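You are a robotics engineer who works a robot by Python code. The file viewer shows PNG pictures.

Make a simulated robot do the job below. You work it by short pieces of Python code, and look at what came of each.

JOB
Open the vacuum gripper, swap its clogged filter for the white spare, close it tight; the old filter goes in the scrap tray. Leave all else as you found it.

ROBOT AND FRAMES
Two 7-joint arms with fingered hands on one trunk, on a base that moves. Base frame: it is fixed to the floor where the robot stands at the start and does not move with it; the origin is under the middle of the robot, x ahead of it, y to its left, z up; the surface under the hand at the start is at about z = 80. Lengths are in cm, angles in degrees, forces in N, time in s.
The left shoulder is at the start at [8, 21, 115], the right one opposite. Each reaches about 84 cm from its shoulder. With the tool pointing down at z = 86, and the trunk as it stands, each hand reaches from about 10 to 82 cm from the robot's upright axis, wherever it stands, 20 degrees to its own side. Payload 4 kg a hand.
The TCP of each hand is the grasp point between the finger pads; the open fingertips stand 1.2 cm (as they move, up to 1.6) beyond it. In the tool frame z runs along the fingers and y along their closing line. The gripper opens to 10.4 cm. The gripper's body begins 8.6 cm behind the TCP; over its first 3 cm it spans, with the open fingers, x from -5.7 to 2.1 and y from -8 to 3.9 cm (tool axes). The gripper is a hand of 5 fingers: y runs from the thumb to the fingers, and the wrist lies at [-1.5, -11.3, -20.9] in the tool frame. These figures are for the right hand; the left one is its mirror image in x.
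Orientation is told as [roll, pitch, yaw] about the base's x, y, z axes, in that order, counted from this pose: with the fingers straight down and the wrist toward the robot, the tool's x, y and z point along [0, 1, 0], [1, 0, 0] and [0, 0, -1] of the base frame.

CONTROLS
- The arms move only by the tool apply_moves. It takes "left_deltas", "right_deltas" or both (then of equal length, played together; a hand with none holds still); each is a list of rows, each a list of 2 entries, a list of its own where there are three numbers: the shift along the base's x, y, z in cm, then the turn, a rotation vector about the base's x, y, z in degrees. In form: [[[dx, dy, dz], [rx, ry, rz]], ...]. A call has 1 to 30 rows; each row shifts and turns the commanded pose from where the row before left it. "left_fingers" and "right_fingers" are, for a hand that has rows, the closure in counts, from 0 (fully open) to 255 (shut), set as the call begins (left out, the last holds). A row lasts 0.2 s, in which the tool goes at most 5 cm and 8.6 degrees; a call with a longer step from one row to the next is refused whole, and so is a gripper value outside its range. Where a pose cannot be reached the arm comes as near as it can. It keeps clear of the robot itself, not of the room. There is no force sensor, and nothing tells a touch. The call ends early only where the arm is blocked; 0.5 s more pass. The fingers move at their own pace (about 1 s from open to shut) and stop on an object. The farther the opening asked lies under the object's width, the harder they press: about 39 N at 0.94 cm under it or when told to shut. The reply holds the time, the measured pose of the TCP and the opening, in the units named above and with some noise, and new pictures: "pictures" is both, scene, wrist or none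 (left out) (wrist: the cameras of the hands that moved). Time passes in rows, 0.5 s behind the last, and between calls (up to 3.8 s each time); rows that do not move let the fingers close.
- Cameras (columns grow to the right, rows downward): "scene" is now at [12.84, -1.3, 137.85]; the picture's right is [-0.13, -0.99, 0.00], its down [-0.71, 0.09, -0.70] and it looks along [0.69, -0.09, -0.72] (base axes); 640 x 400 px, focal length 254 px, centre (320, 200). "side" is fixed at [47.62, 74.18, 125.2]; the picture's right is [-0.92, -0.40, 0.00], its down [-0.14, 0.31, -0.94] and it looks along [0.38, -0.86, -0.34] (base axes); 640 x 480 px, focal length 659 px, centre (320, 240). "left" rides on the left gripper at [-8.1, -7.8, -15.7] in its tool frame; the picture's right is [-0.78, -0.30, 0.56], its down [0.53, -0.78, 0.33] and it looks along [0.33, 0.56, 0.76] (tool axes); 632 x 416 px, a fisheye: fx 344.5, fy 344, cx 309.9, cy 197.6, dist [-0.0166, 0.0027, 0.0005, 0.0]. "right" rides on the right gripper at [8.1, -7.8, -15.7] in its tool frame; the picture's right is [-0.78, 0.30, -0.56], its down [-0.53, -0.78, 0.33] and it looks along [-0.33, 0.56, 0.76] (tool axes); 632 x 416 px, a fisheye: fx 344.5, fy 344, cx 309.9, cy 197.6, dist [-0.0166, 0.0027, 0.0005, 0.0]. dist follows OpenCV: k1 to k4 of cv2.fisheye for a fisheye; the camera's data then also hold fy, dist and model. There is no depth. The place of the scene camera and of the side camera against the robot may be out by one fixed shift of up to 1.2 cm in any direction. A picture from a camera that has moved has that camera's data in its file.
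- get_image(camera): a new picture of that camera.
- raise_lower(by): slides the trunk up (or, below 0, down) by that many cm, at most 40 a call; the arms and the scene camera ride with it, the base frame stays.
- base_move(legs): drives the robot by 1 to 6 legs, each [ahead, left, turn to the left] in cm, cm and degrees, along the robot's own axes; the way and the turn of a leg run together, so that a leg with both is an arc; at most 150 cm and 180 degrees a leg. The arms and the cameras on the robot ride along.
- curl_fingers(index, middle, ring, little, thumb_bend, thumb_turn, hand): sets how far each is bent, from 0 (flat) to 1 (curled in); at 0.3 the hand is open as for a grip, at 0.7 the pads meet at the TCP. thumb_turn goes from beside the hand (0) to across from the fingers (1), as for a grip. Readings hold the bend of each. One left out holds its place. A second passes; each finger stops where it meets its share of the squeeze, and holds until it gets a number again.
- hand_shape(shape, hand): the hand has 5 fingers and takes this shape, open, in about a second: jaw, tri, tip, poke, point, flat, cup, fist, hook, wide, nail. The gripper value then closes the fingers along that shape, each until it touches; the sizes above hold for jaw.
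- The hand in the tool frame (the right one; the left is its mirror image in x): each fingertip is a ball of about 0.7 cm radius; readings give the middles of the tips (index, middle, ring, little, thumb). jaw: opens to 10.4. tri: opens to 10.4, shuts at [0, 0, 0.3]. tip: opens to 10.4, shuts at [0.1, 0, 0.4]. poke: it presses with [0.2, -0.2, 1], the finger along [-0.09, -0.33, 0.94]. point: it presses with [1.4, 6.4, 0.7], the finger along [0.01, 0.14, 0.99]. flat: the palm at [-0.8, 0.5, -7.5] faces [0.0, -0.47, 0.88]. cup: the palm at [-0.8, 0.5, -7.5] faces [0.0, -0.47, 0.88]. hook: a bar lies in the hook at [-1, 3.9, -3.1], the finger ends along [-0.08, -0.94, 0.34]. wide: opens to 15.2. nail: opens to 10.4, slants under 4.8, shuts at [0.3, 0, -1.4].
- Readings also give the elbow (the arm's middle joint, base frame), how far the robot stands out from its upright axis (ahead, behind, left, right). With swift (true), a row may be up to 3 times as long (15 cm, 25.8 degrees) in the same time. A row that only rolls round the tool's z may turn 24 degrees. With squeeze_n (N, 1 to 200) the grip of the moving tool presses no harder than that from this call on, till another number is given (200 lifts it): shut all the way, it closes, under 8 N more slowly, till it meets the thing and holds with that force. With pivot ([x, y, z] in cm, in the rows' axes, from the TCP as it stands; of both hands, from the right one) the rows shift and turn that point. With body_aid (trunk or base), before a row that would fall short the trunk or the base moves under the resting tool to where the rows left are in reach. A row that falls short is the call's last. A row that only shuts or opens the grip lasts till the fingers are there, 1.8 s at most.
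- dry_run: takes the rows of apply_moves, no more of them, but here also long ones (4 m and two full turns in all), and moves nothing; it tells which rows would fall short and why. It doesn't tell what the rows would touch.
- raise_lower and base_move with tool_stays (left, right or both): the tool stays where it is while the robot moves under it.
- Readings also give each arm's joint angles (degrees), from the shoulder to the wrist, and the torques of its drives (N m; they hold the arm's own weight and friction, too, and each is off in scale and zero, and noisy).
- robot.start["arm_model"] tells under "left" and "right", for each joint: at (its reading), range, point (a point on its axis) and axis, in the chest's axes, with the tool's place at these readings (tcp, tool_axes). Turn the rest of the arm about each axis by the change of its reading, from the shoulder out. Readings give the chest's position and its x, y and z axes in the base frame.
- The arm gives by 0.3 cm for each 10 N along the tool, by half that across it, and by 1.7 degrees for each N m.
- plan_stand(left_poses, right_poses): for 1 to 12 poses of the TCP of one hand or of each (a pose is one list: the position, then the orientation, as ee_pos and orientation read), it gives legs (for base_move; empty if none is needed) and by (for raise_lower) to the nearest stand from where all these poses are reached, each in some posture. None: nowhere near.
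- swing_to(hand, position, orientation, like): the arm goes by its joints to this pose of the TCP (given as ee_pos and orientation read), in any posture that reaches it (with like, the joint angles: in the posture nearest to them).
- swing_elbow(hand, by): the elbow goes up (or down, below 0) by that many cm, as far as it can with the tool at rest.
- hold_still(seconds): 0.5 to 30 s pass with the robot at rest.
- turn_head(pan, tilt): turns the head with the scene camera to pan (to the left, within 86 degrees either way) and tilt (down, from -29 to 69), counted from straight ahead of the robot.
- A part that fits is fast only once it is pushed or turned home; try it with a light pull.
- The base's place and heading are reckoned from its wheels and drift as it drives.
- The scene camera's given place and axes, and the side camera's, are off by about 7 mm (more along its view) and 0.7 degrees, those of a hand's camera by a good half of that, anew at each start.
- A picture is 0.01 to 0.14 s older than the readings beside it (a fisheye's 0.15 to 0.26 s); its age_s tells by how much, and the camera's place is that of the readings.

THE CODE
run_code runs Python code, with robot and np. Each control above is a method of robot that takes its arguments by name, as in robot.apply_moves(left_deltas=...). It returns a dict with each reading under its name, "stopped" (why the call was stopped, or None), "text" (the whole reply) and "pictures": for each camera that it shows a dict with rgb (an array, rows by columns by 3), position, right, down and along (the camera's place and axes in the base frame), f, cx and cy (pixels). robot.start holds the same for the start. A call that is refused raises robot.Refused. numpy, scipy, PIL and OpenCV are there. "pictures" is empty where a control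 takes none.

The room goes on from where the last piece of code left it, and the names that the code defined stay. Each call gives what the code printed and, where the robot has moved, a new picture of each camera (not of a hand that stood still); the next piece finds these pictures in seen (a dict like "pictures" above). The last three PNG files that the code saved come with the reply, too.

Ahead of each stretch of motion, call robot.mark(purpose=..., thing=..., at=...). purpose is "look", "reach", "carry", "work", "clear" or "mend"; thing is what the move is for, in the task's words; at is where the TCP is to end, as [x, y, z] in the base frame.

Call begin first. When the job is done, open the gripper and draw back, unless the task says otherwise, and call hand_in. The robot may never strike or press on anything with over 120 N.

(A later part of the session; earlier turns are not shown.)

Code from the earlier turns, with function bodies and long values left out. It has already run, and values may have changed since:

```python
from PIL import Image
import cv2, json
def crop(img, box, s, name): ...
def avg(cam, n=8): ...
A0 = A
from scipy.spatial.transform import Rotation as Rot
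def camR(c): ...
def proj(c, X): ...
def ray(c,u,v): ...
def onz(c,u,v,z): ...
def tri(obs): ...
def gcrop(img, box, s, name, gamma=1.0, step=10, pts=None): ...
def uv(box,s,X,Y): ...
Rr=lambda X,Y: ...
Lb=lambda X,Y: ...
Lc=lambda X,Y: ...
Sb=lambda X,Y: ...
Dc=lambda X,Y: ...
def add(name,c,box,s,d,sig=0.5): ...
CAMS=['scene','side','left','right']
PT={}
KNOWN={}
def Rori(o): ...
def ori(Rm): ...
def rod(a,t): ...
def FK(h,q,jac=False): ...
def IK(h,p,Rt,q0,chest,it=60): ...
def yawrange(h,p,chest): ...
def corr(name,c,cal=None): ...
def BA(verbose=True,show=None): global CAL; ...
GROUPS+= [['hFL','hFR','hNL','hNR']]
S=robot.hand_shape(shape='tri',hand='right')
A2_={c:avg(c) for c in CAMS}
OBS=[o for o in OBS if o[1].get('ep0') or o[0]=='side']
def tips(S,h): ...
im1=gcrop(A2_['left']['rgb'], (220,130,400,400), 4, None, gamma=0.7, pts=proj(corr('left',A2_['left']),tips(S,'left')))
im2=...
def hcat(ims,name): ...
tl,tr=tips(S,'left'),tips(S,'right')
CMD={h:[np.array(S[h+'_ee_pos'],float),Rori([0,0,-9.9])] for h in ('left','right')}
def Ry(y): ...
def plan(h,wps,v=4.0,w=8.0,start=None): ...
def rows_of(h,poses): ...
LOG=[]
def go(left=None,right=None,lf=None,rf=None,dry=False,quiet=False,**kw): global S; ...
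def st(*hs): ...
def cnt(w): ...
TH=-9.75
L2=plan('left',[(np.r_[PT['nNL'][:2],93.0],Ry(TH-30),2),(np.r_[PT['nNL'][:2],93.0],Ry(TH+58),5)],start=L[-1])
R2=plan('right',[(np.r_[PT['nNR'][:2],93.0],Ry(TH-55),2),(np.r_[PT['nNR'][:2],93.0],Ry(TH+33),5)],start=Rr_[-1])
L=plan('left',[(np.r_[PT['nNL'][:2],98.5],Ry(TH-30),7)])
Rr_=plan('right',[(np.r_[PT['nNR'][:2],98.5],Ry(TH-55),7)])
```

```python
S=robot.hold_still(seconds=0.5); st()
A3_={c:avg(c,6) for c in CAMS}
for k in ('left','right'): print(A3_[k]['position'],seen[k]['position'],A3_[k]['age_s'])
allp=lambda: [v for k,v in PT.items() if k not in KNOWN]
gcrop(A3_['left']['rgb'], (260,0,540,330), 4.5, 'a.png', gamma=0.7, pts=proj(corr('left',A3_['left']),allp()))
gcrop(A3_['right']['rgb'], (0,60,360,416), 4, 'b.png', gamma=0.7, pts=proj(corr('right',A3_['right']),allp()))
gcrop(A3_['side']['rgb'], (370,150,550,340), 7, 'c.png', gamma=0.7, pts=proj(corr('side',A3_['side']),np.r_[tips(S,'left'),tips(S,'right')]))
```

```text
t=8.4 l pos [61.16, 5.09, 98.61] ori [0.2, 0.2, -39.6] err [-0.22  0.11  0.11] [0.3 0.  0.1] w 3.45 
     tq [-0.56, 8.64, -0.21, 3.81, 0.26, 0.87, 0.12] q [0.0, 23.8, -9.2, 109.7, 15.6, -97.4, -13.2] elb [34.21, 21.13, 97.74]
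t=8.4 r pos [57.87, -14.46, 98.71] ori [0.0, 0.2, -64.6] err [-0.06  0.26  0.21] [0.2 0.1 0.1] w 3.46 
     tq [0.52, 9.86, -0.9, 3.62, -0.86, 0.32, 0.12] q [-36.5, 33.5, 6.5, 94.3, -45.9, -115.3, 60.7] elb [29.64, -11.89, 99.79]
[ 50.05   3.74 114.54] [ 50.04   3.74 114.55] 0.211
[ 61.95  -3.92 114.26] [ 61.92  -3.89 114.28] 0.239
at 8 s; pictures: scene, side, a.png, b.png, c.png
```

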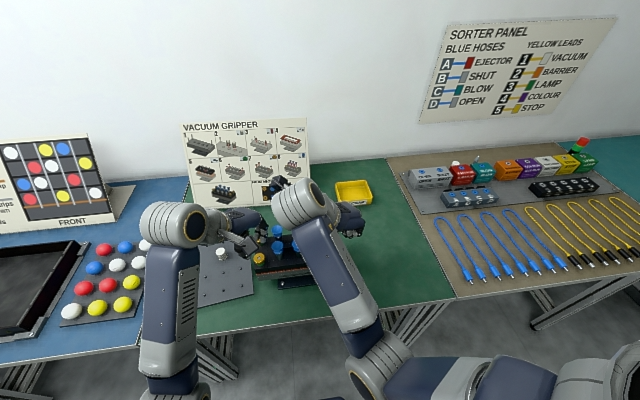

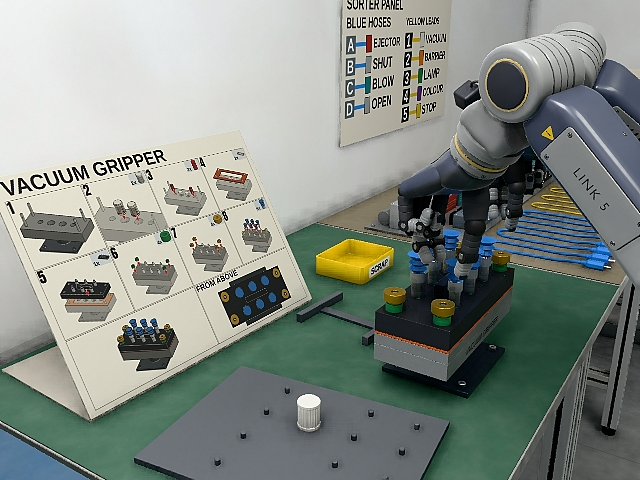

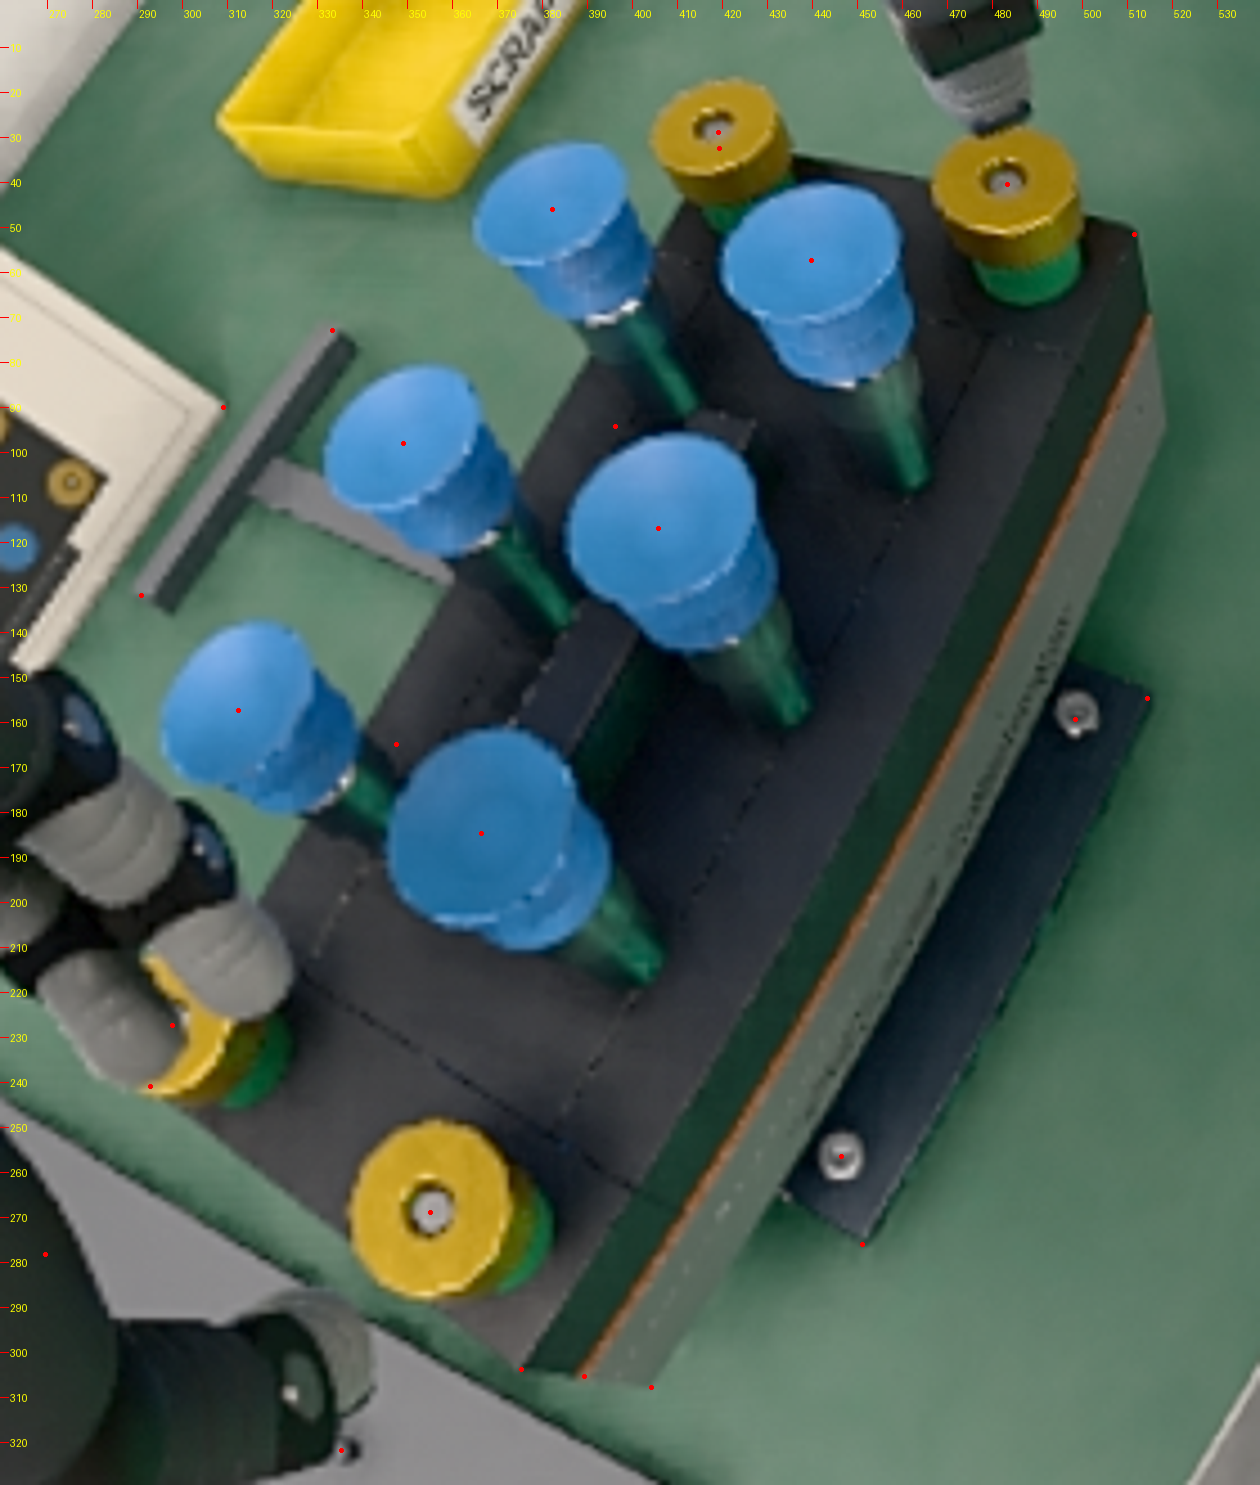

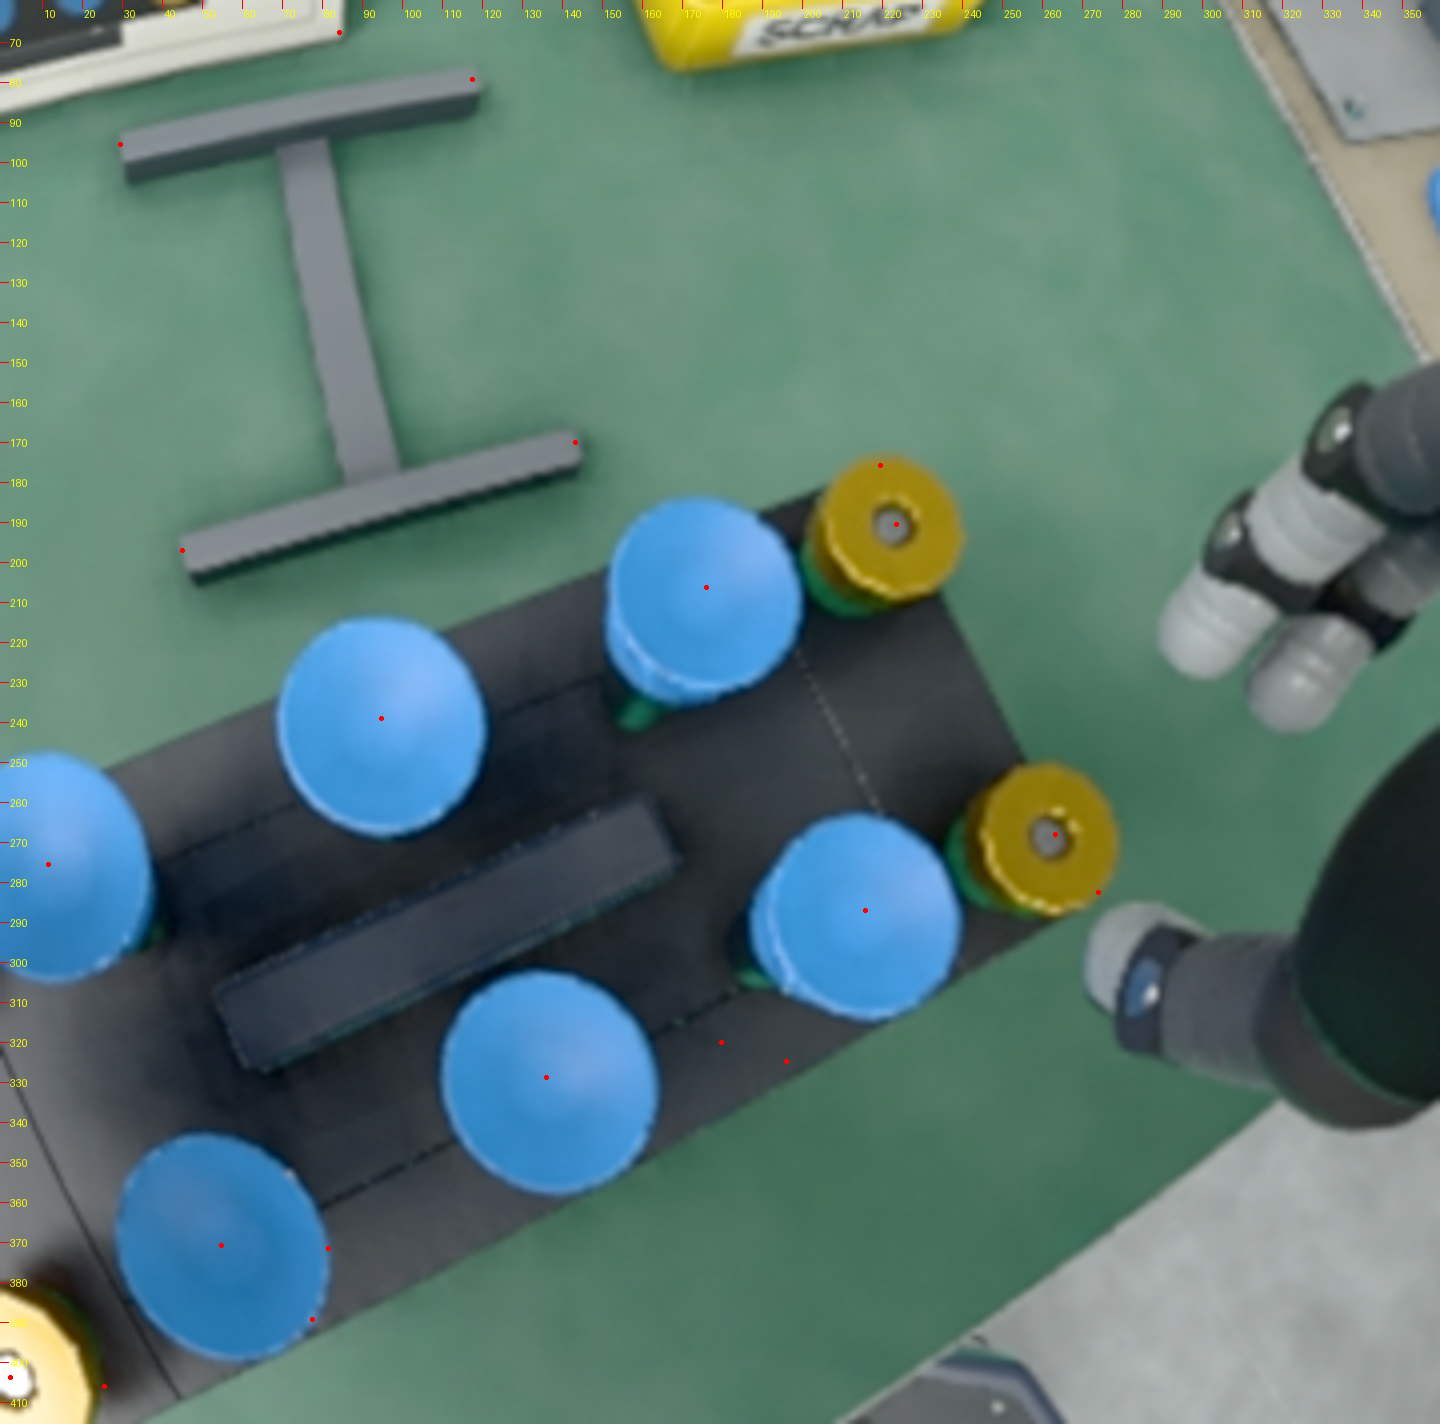

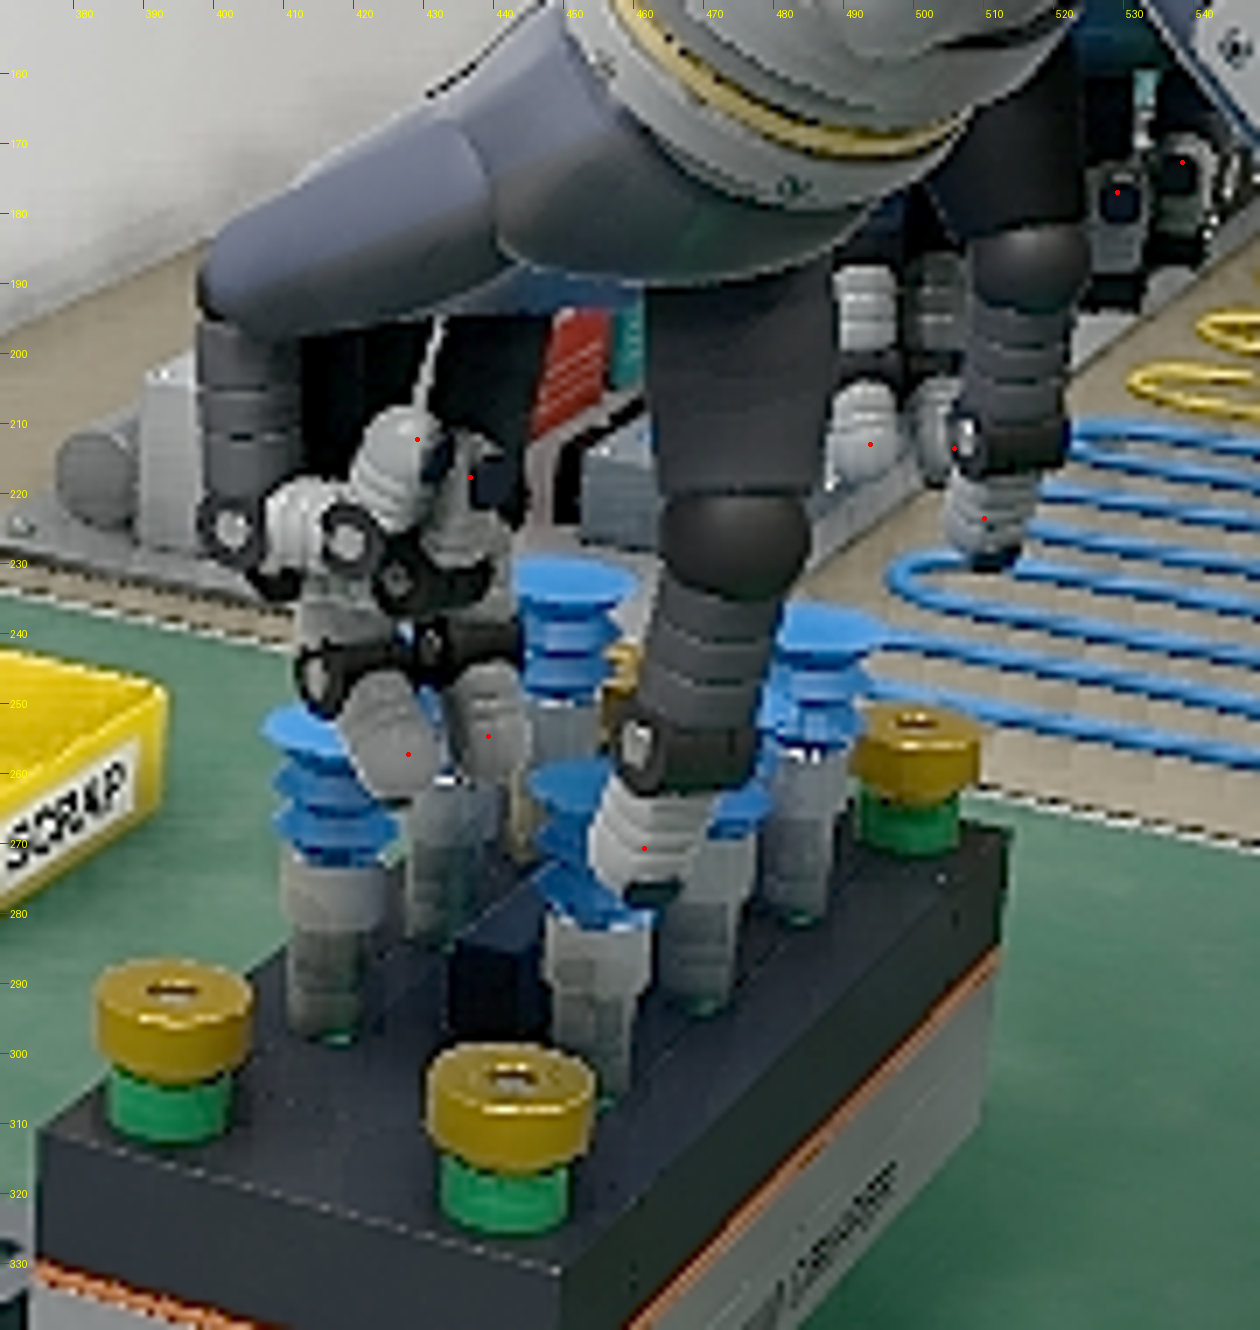

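```python
add('left',A3_['left'],(260,0),4.5,dict(nNL=(429,1207),nNR=(1003,178),nFR=(714,124),cNL=(481,828),cNM=(662,521),cNR=(811,253),cFL=(238,704),cFM=(404,438),cFR=(551,204),lidNL=(522,1367),lidNR=(1136,227),gasNL=(583,1374),botNL=(652,1387),boltL=(841,1156),boltR=(1077,712),ftNL=(861,1240),ftNR=(1150,692),bdR=(224,404)))
add('right',A3_['right'],(0,60),4,dict(nNR=(1052,836),nFR=(895,526),cNR=(863,914),cNM=(549,1081),cNL=(223,1246),cFR=(706,592),cFM=(382,724),hFL=(121,147),hFR=(478,79),hNL=(182,550),hNR=(580,441),nNL=(8,1377)))
BA(show=['nFL','nNL','nFR','nNR','plNR','A1','lidNL','lidNR','lidFL','lidFR','filt','cNL'])
def rebase(*hs):
    for h in hs or ('left','right'): CMD[h][0]=np.array(S[h+'_ee_pos'],float)
rebase()
N={k:PT['n'+k].copy() for k in ('NL','FL','NR','FR')}
ZN=round(float(PT['nNL'][2])-0.25,2); print(ZN)
robot.mark(purpose="reach", thing="the two near thumb nuts", at=[*N['NL'][:2],ZN])
L=plan('left',[(np.r_[N['NL'][:2],96],Ry(TH-30),1),(np.r_[N['NL'][:2],ZN],Ry(TH-30),2)])
Rr_=plan('right',[(np.r_[N['NR'][:2],96],Ry(TH-55),1),(np.r_[N['NR'][:2],ZN],Ry(TH-55),2)])
go(L,Rr_)
def snap(name='a.png',n=4,s=5,side=True,gamma=0.7,hands=('left','right'),pts=None):
    global V
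    V={c:avg(c,n) for c in list(hands)+(['side'] if side else [])}
    ims=[]
    for h in hands:
        box=(250,170,400,330) if h=='left' else (215,170,365,330)
        ims.append(gcrop(V[h]['rgb'],box,s,None,gamma=gamma,pts=None if pts is None else proj(corr(h,V[h]),pts)))
    hcat(ims,name)
    if side: gcrop(V['side']['rgb'],(365,200,545,350),7,'s.png',gamma=gamma)
snap(pts=list(N.values()))
```

```text
scene [-0.15  0.04 -0.05  0.76  0.11 -0.46] [0.21 0.2  0.16 0.17 0.17 0.11]
side [ 0.63  0.29  0.41 -0.49 -0.46  0.21] [0.17 0.15 0.16 0.11 0.12 0.08]
left [ 0.2   0.51  0.72 -0.14  0.01 -0.16] [0.06 0.06 0.07 0.1  0.1  0.08]
right [ 0.22  0.18 -0.49 -0.17 -0.29  0.28] [0.06 0.06 0.07 0.09 0.09 0.08]
drift [0.05 0.03 0.19]
nFL [67.43  3.95 93.26] [0.05 0.05 0.07]
nNL [61.36  5.   93.27] [0.05 0.05 0.07]
nFR [ 64.02 -15.74  93.26] [0.05 0.05 0.07]
nNR [ 57.94 -14.71  93.25] [0.05 0.05 0.07]
plNR [58.8   9.02 80.75] [0.06 0.06 0.09]
A1 [78.27 11.2  81.34] [0.07 0.06 0.08]
lidNL [59.95  6.8  90.85] [0.05 0.05 0.07]
lidNR [ 56.04 -15.98  90.84] [0.06 0.07 0.08]
lidFL [69.34  5.2  90.84] [0.05 0.05 0.07]
lidFR [ 65.44 -17.57  90.84] [0.07 0.06 0.08]
filt [73.02 16.43 84.07] [0.06 0.06 0.09]
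cNL [ 6.109e+01 -2.000e-02  9.656e+01] [0.04 0.05 0.07]
big [('right', 'Ri', array([-1.2,  1.7])), ('right', 'Rm', array([-1.3,  1.6]))] cost 63.8 204
93.02
t=10.1 l pos [61.29, 4.92, 93.0] ori [0.2, 0.2, -39.6] err [-0.07 -0.08 -0.02] [0.3 0.  0.1] w 3.45 
     tq [-0.84, 8.19, -0.42, 4.72, 0.25, 0.81, 0.13] q [0.4, 16.1, -9.6, 105.8, 14.4, -86.2, -16.5] elb [30.56, 21.89, 96.36]
t=10.1 r pos [57.96, -14.77, 93.05] ori [0.0, 0.2, -64.6] err [ 0.02 -0.06  0.03] [0.2 0.1 0.1] w 3.46 
     tq [0.56, 9.34, -0.85, 4.11, -0.92, 0.31, 0.09] q [-36.9, 27.0, 7.7, 90.9, -42.7, -107.6, 67.4] elb [27.36, -13.03, 98.24]
at 10 s; pictures: scene, right, left, side, a.png, s.png
```

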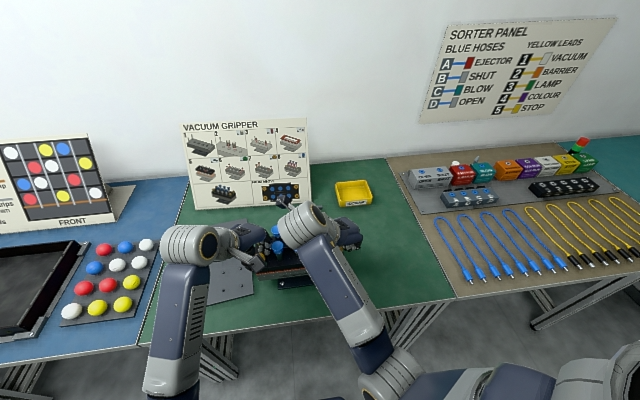

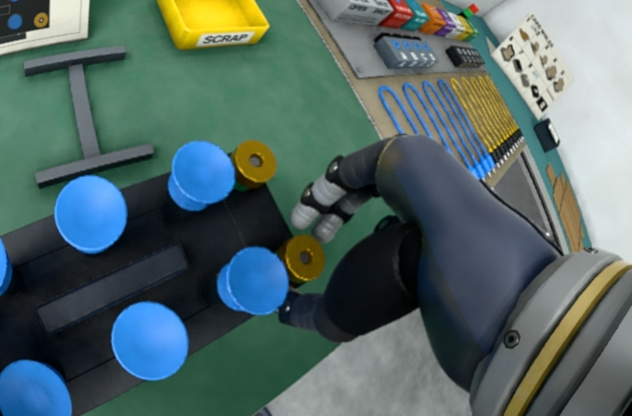

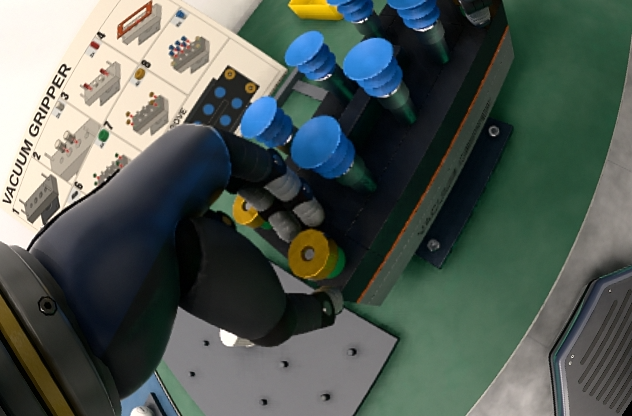

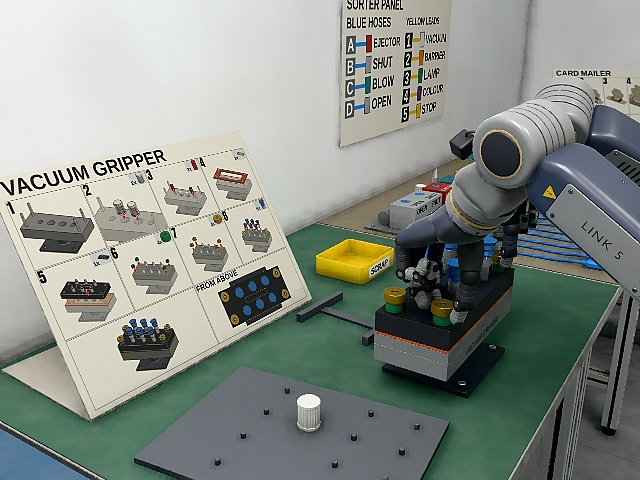

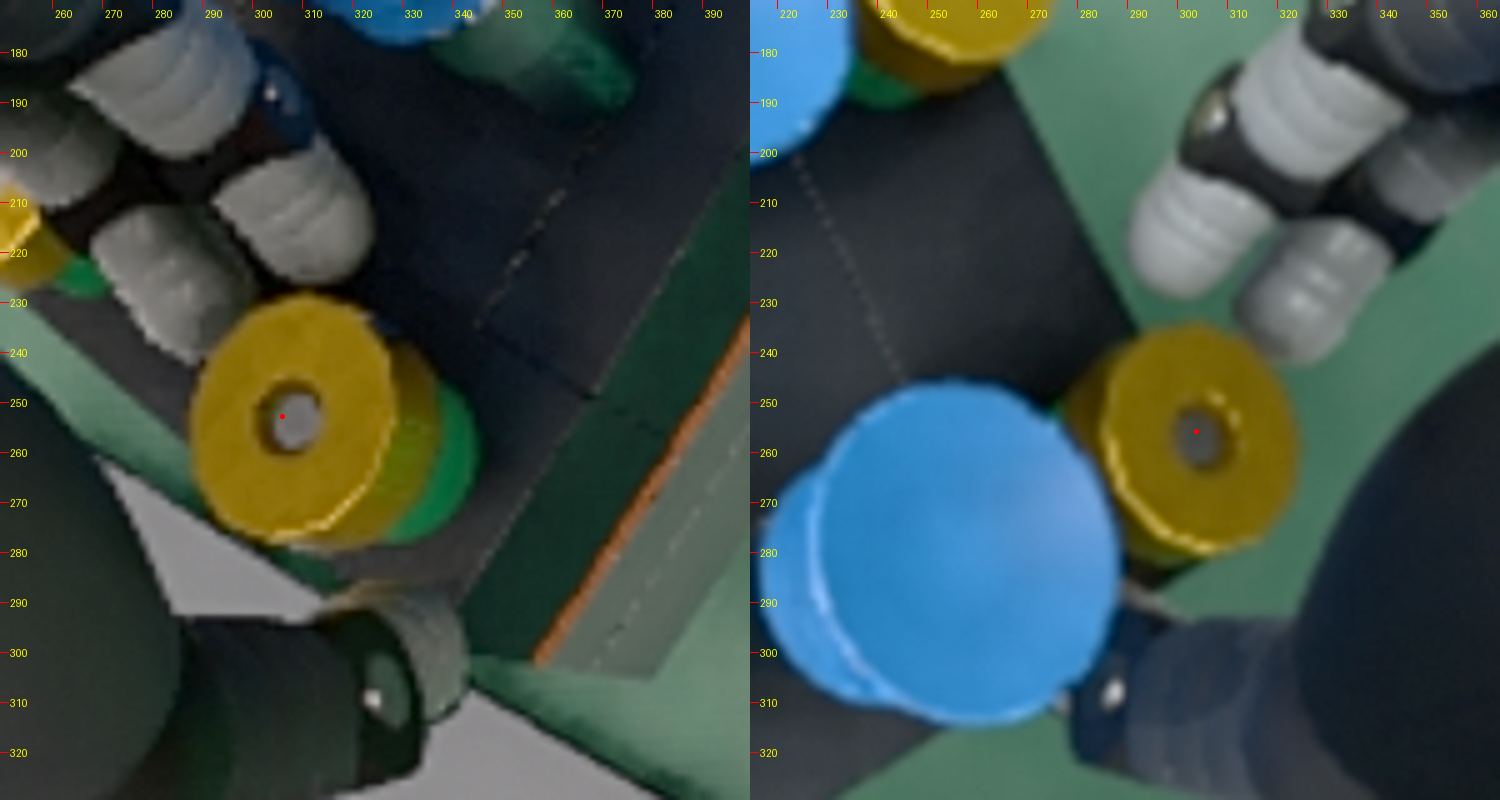

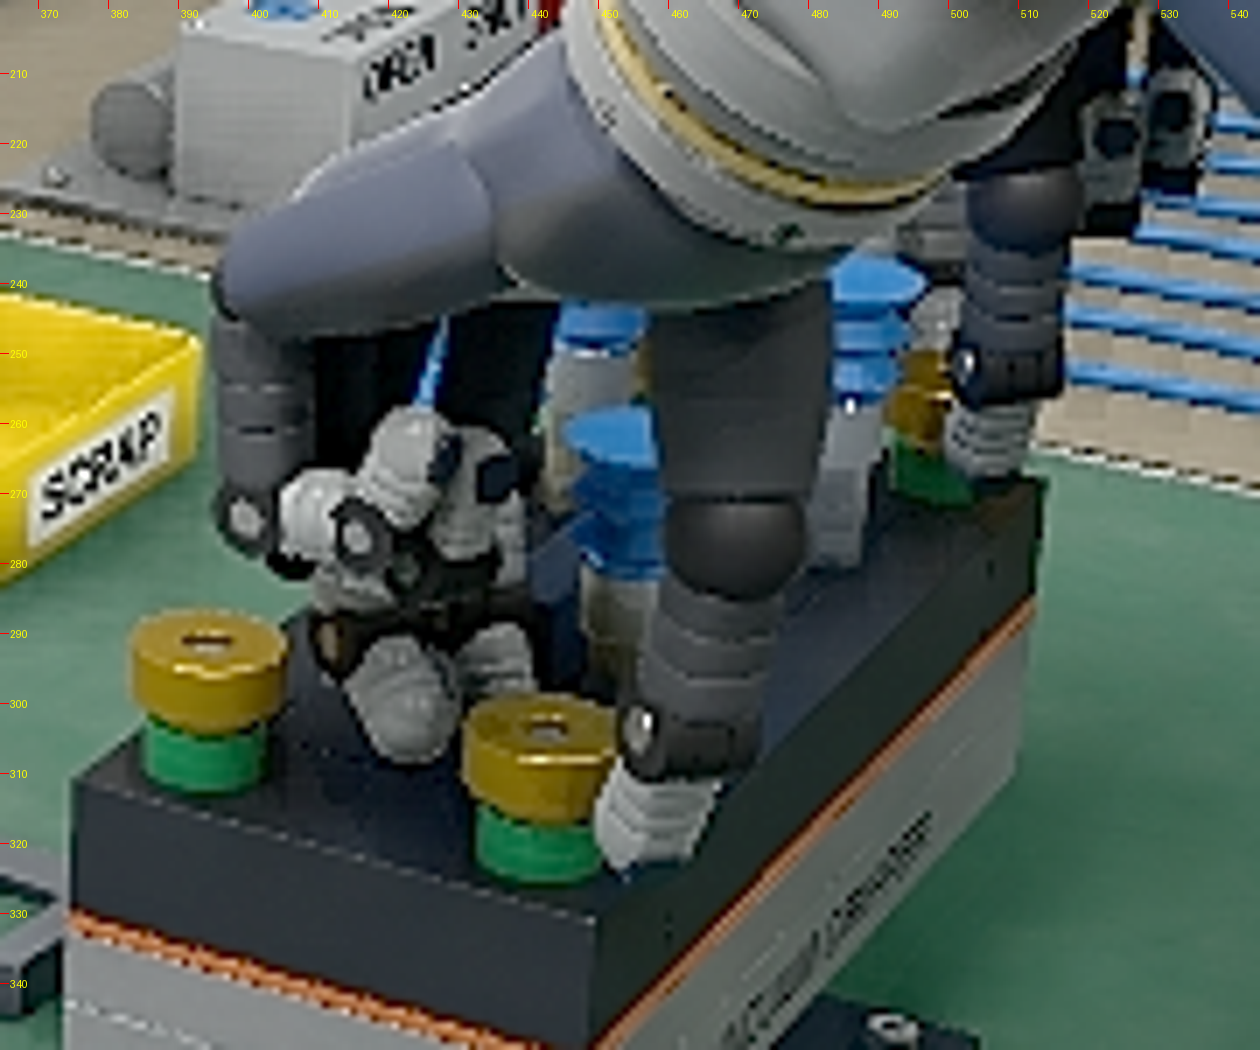

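```python
def hold(h,n=1): return [tuple(CMD[h])]*n
robot.mark(purpose="work", thing="unscrew the two near thumb nuts", at=[*N['NL'][:2],ZN])
go(hold('left'),hold('right'),lf=255,rf=255,squeeze_n=30)
print(S['left_fingertips'],S['right_fingertips'])
snap('a.png',side=False)
go(plan('left',[(CMD['left'][0],Ry(TH),3)]),plan('right',[(CMD['right'][0],Ry(TH-25),3)]))
print(S['left_fingertips'],S['right_fingertips'])
snap('b.png')
```

```text
t=11.6 l pos [61.3, 4.95, 92.97] ori [0.3, 0.0, -39.5] err [-0.06 -0.05 -0.05] [ 0.2 -0.2  0.2] w 1.75 
     tq [-0.76, 7.82, -0.31, 4.64, 0.41, 0.97, 0.11] q [0.4, 16.0, -9.6, 105.8, 14.3, -86.1, -16.4] elb [30.56, 21.89, 96.36]
t=11.6 r pos [57.95, -14.74, 93.02] ori [0.0, 0.0, -64.7] err [ 0.01 -0.03  0.  ] [0. 0. 0.] w 1.44 
     tq [0.61, 9.78, -0.75, 4.22, -1.21, 0.27, 0.14] q [-36.9, 27.0, 7.7, 90.9, -42.8, -107.7, 67.5] elb [27.36, -13.03, 98.24]
[[-1.05, 1.47, 0.4], [0.96, 1.44, 0.33], [2.54, -0.79, -6.07], [3.64, -0.76, -6.77], [-0.1, -1.7, 0.21]] [[1.02, 1.22, 0.41], [-0.74, 1.6, 0.42], [-2.49, -0.75, -6.1], [-3.61, -0.75, -6.61], [0.1, -1.76, 0.29]]
t=12.7 l pos [61.3, 4.89, 93.0] ori [-0.2, 0.1, -9.7] err [-0.06 -0.11 -0.02] [-0.2  0.1  0.1] w 1.54 
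     tq [0.59, 8.59, 0.17, 4.92, -0.8, 1.42, 0.13] q [-8.0, 14.5, -12.3, 107.7, -9.4, -86.9, 18.6] elb [29.56, 21.1, 96.58]
t=12.7 r pos [57.91, -14.56, 93.05] ori [-0.2, 0.2, -34.6] err [-0.03  0.15  0.03] [-0.1  0.3  0.2] w 1.28 
     tq [2.59, 7.2, 0.57, 5.29, -1.79, 0.47, 0.03] q [-32.0, 18.6, 6.4, 102.4, -29.6, -94.3, 40.8] elb [23.68, -15.63, 96.87]
[[-0.97, 1.38, 0.47], [0.96, 1.44, 0.33], [2.57, -0.5, -6.57], [3.66, -0.51, -7.09], [0.1, -1.7, 0.26]] [[1.06, 1.16, 0.36], [-1.33, 1.39, 0.33], [-2.52, -0.48, -6.5], [-3.68, -0.64, -6.99], [0.4, -1.58, 0.15]]
at 13 s; pictures: scene, right, left, side, a.png, b.png, s.png
```

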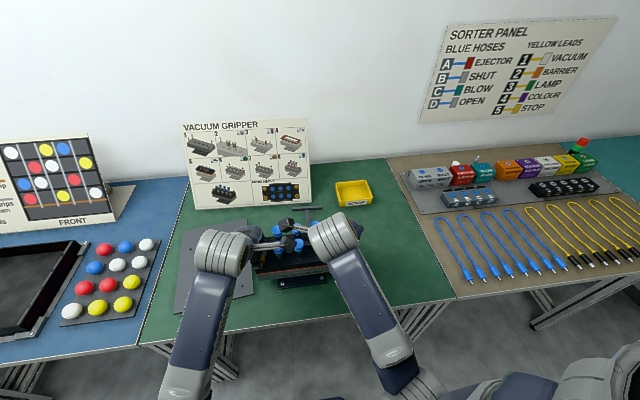

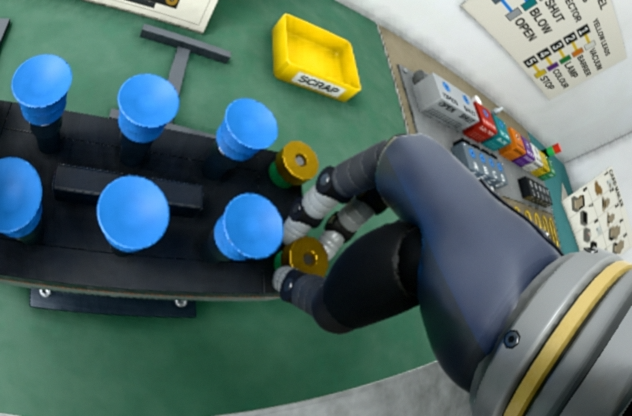

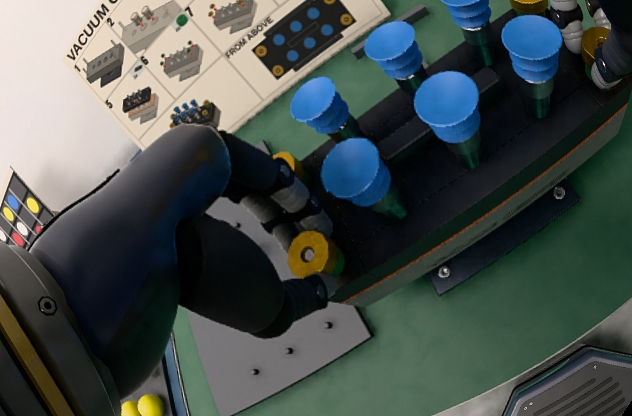

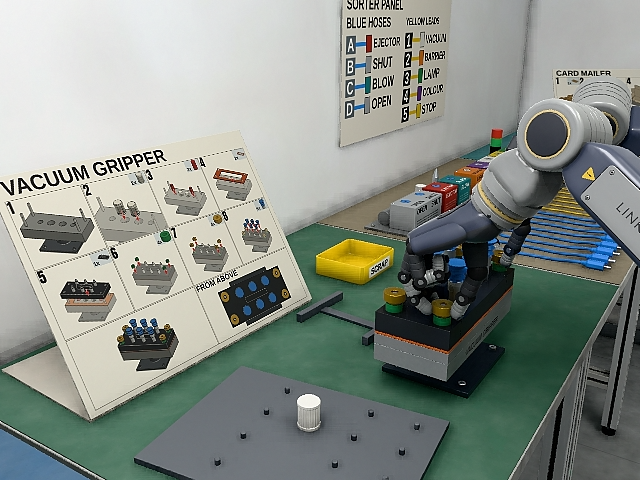

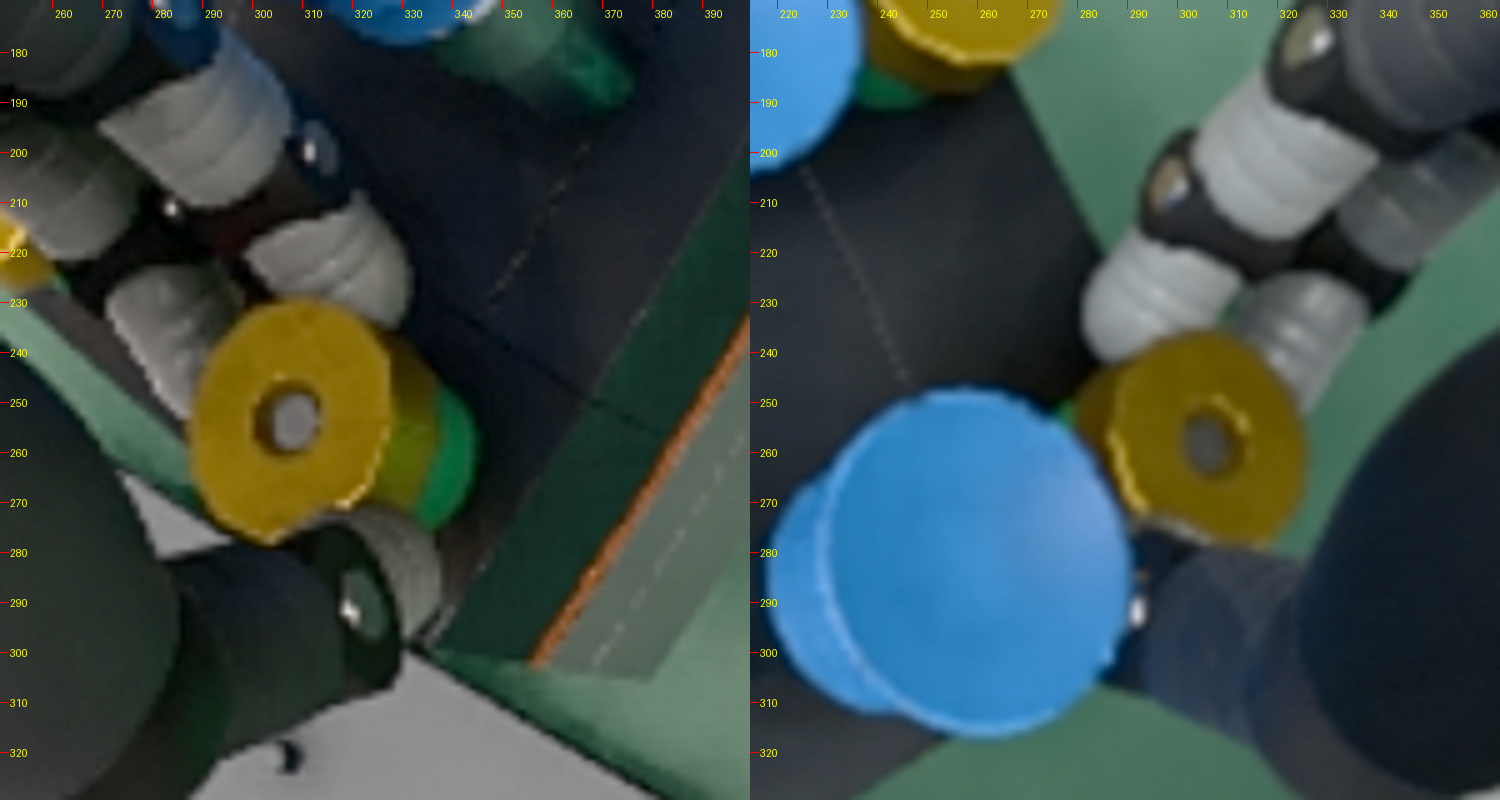

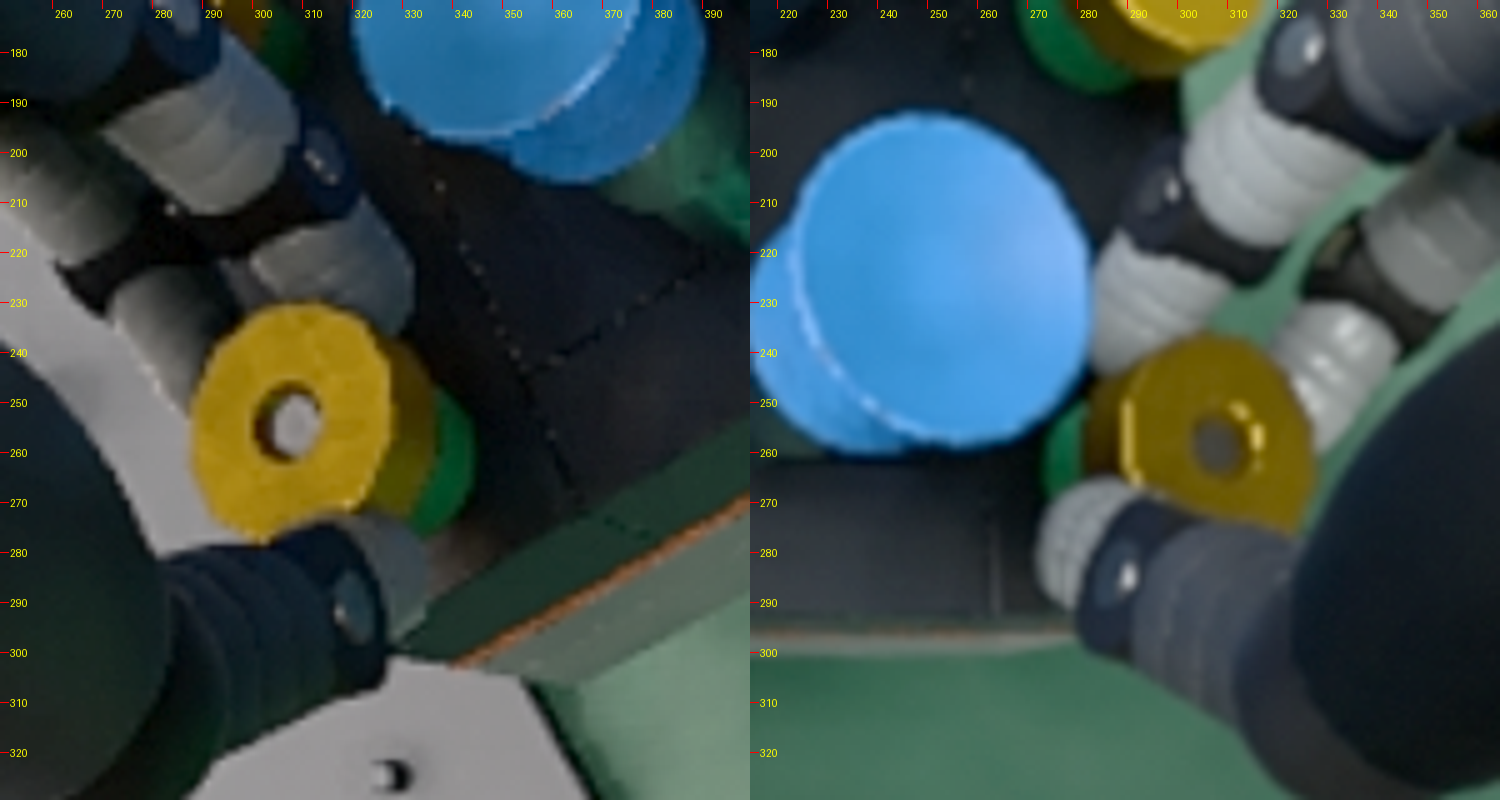

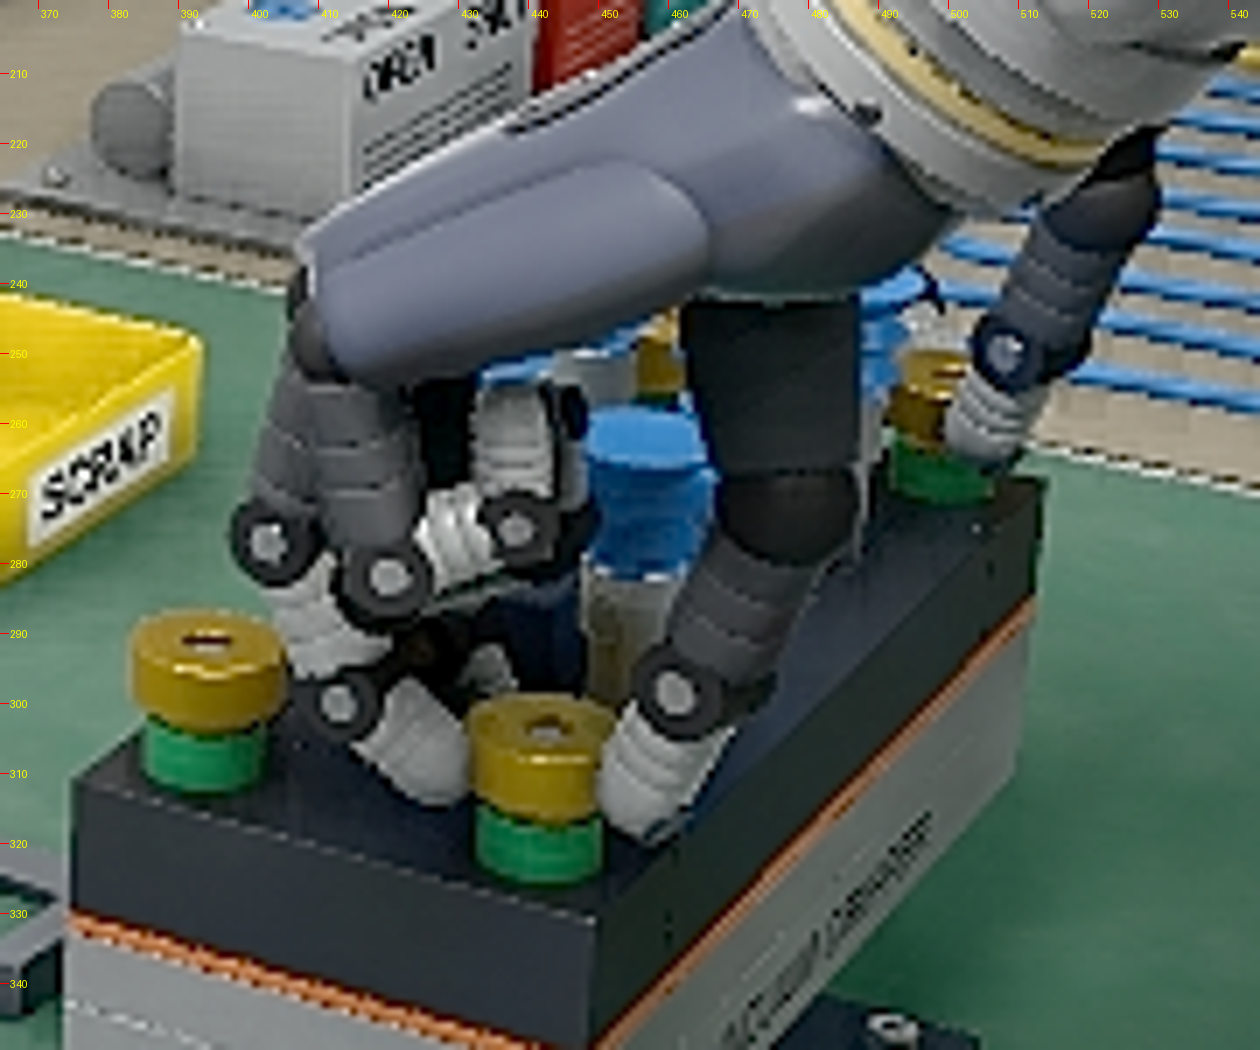

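```python
def topview(h,c,ctr,z,half=1.8,res=100,gamma=0.8):
    g=np.linspace(-half,half,int(2*half*res))
    X,Y=np.meshgrid(g,g)   # picture: up = +x, left = +y
    Pw=np.c_[ctr[0]-Y.ravel(),ctr[1]-X.ravel(),np.full(X.size,z)]
    u=proj(corr(h,c),Pw).astype(np.float32)
    im=cv2.remap(c['rgb'],u[:,0].reshape(X.shape),u[:,1].reshape(X.shape),cv2.INTER_CUBIC)
    return Image.fromarray((255*(im/255.)**gamma).astype(np.uint8))
V1=V
go(plan('left',[(CMD['left'][0],Ry(TH+45),3)]),plan('right',[(CMD['right'][0],Ry(TH+20),3)]))
print(S['left_fingertips'],S['right_fingertips'])
snap('b.png')
def grid(rows,name):
    W=max(sum(i.width for i in r) for r in rows); H=sum(max(i.height for i in r) for r in rows); o=Image.new('RGB',(W,H)); y=0
    for r in rows:
        x=0
        for i in r: o.paste(i,(x,y)); x+=i.width
        y+=max(i.height for i in r)
    o.save(name)
grid([[topview('left',v['left'],N['NL'],93.26) for v in (A2_,A3_,V1,V)],[topview('right',v['right'],N['NR'],93.26) for v in (A2_,A3_,V1,V)]],'a.png')
```

```text
t=13.8 l pos [61.25, 4.9, 93.05] ori [-0.4, -0.2, 35.5] err [-0.11 -0.1   0.03] [-0.2 -0.4  0.2] w 1.53 
     tq [-0.26, 10.15, 0.27, 4.37, -1.32, 0.17, 0.07] q [-20.5, 24.0, -13.0, 95.4, -32.6, -107.0, 65.2] elb [33.13, 17.73, 97.51]
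t=13.8 r pos [57.68, -14.29, 93.08] ori [-0.1, 0.3, 10.6] err [-0.26  0.42  0.06] [-0.2  0.3  0.4] w 1.21 
     tq [5.48, 9.59, 3.04, 6.18, -2.57, 2.26, -0.2] q [-19.7, 15.0, 9.5, 107.1, 4.1, -85.7, -9.8] elb [22.26, -17.32, 96.37]
[[-0.73, 1.7, 0.51], [1.03, 1.3, 0.25], [2.6, -0.41, -6.61], [3.66, -0.51, -7.09], [-0.25, -1.68, 0.18]] [[1.05, 0.71, 0.17], [-0.85, 1.83, 0.36], [-2.52, -0.48, -6.5], [-3.68, -0.64, -6.99], [-0.43, -1.58, 0.2]]
at 14 s; pictures: scene, right, left, side, b.png, s.png, a.png
```

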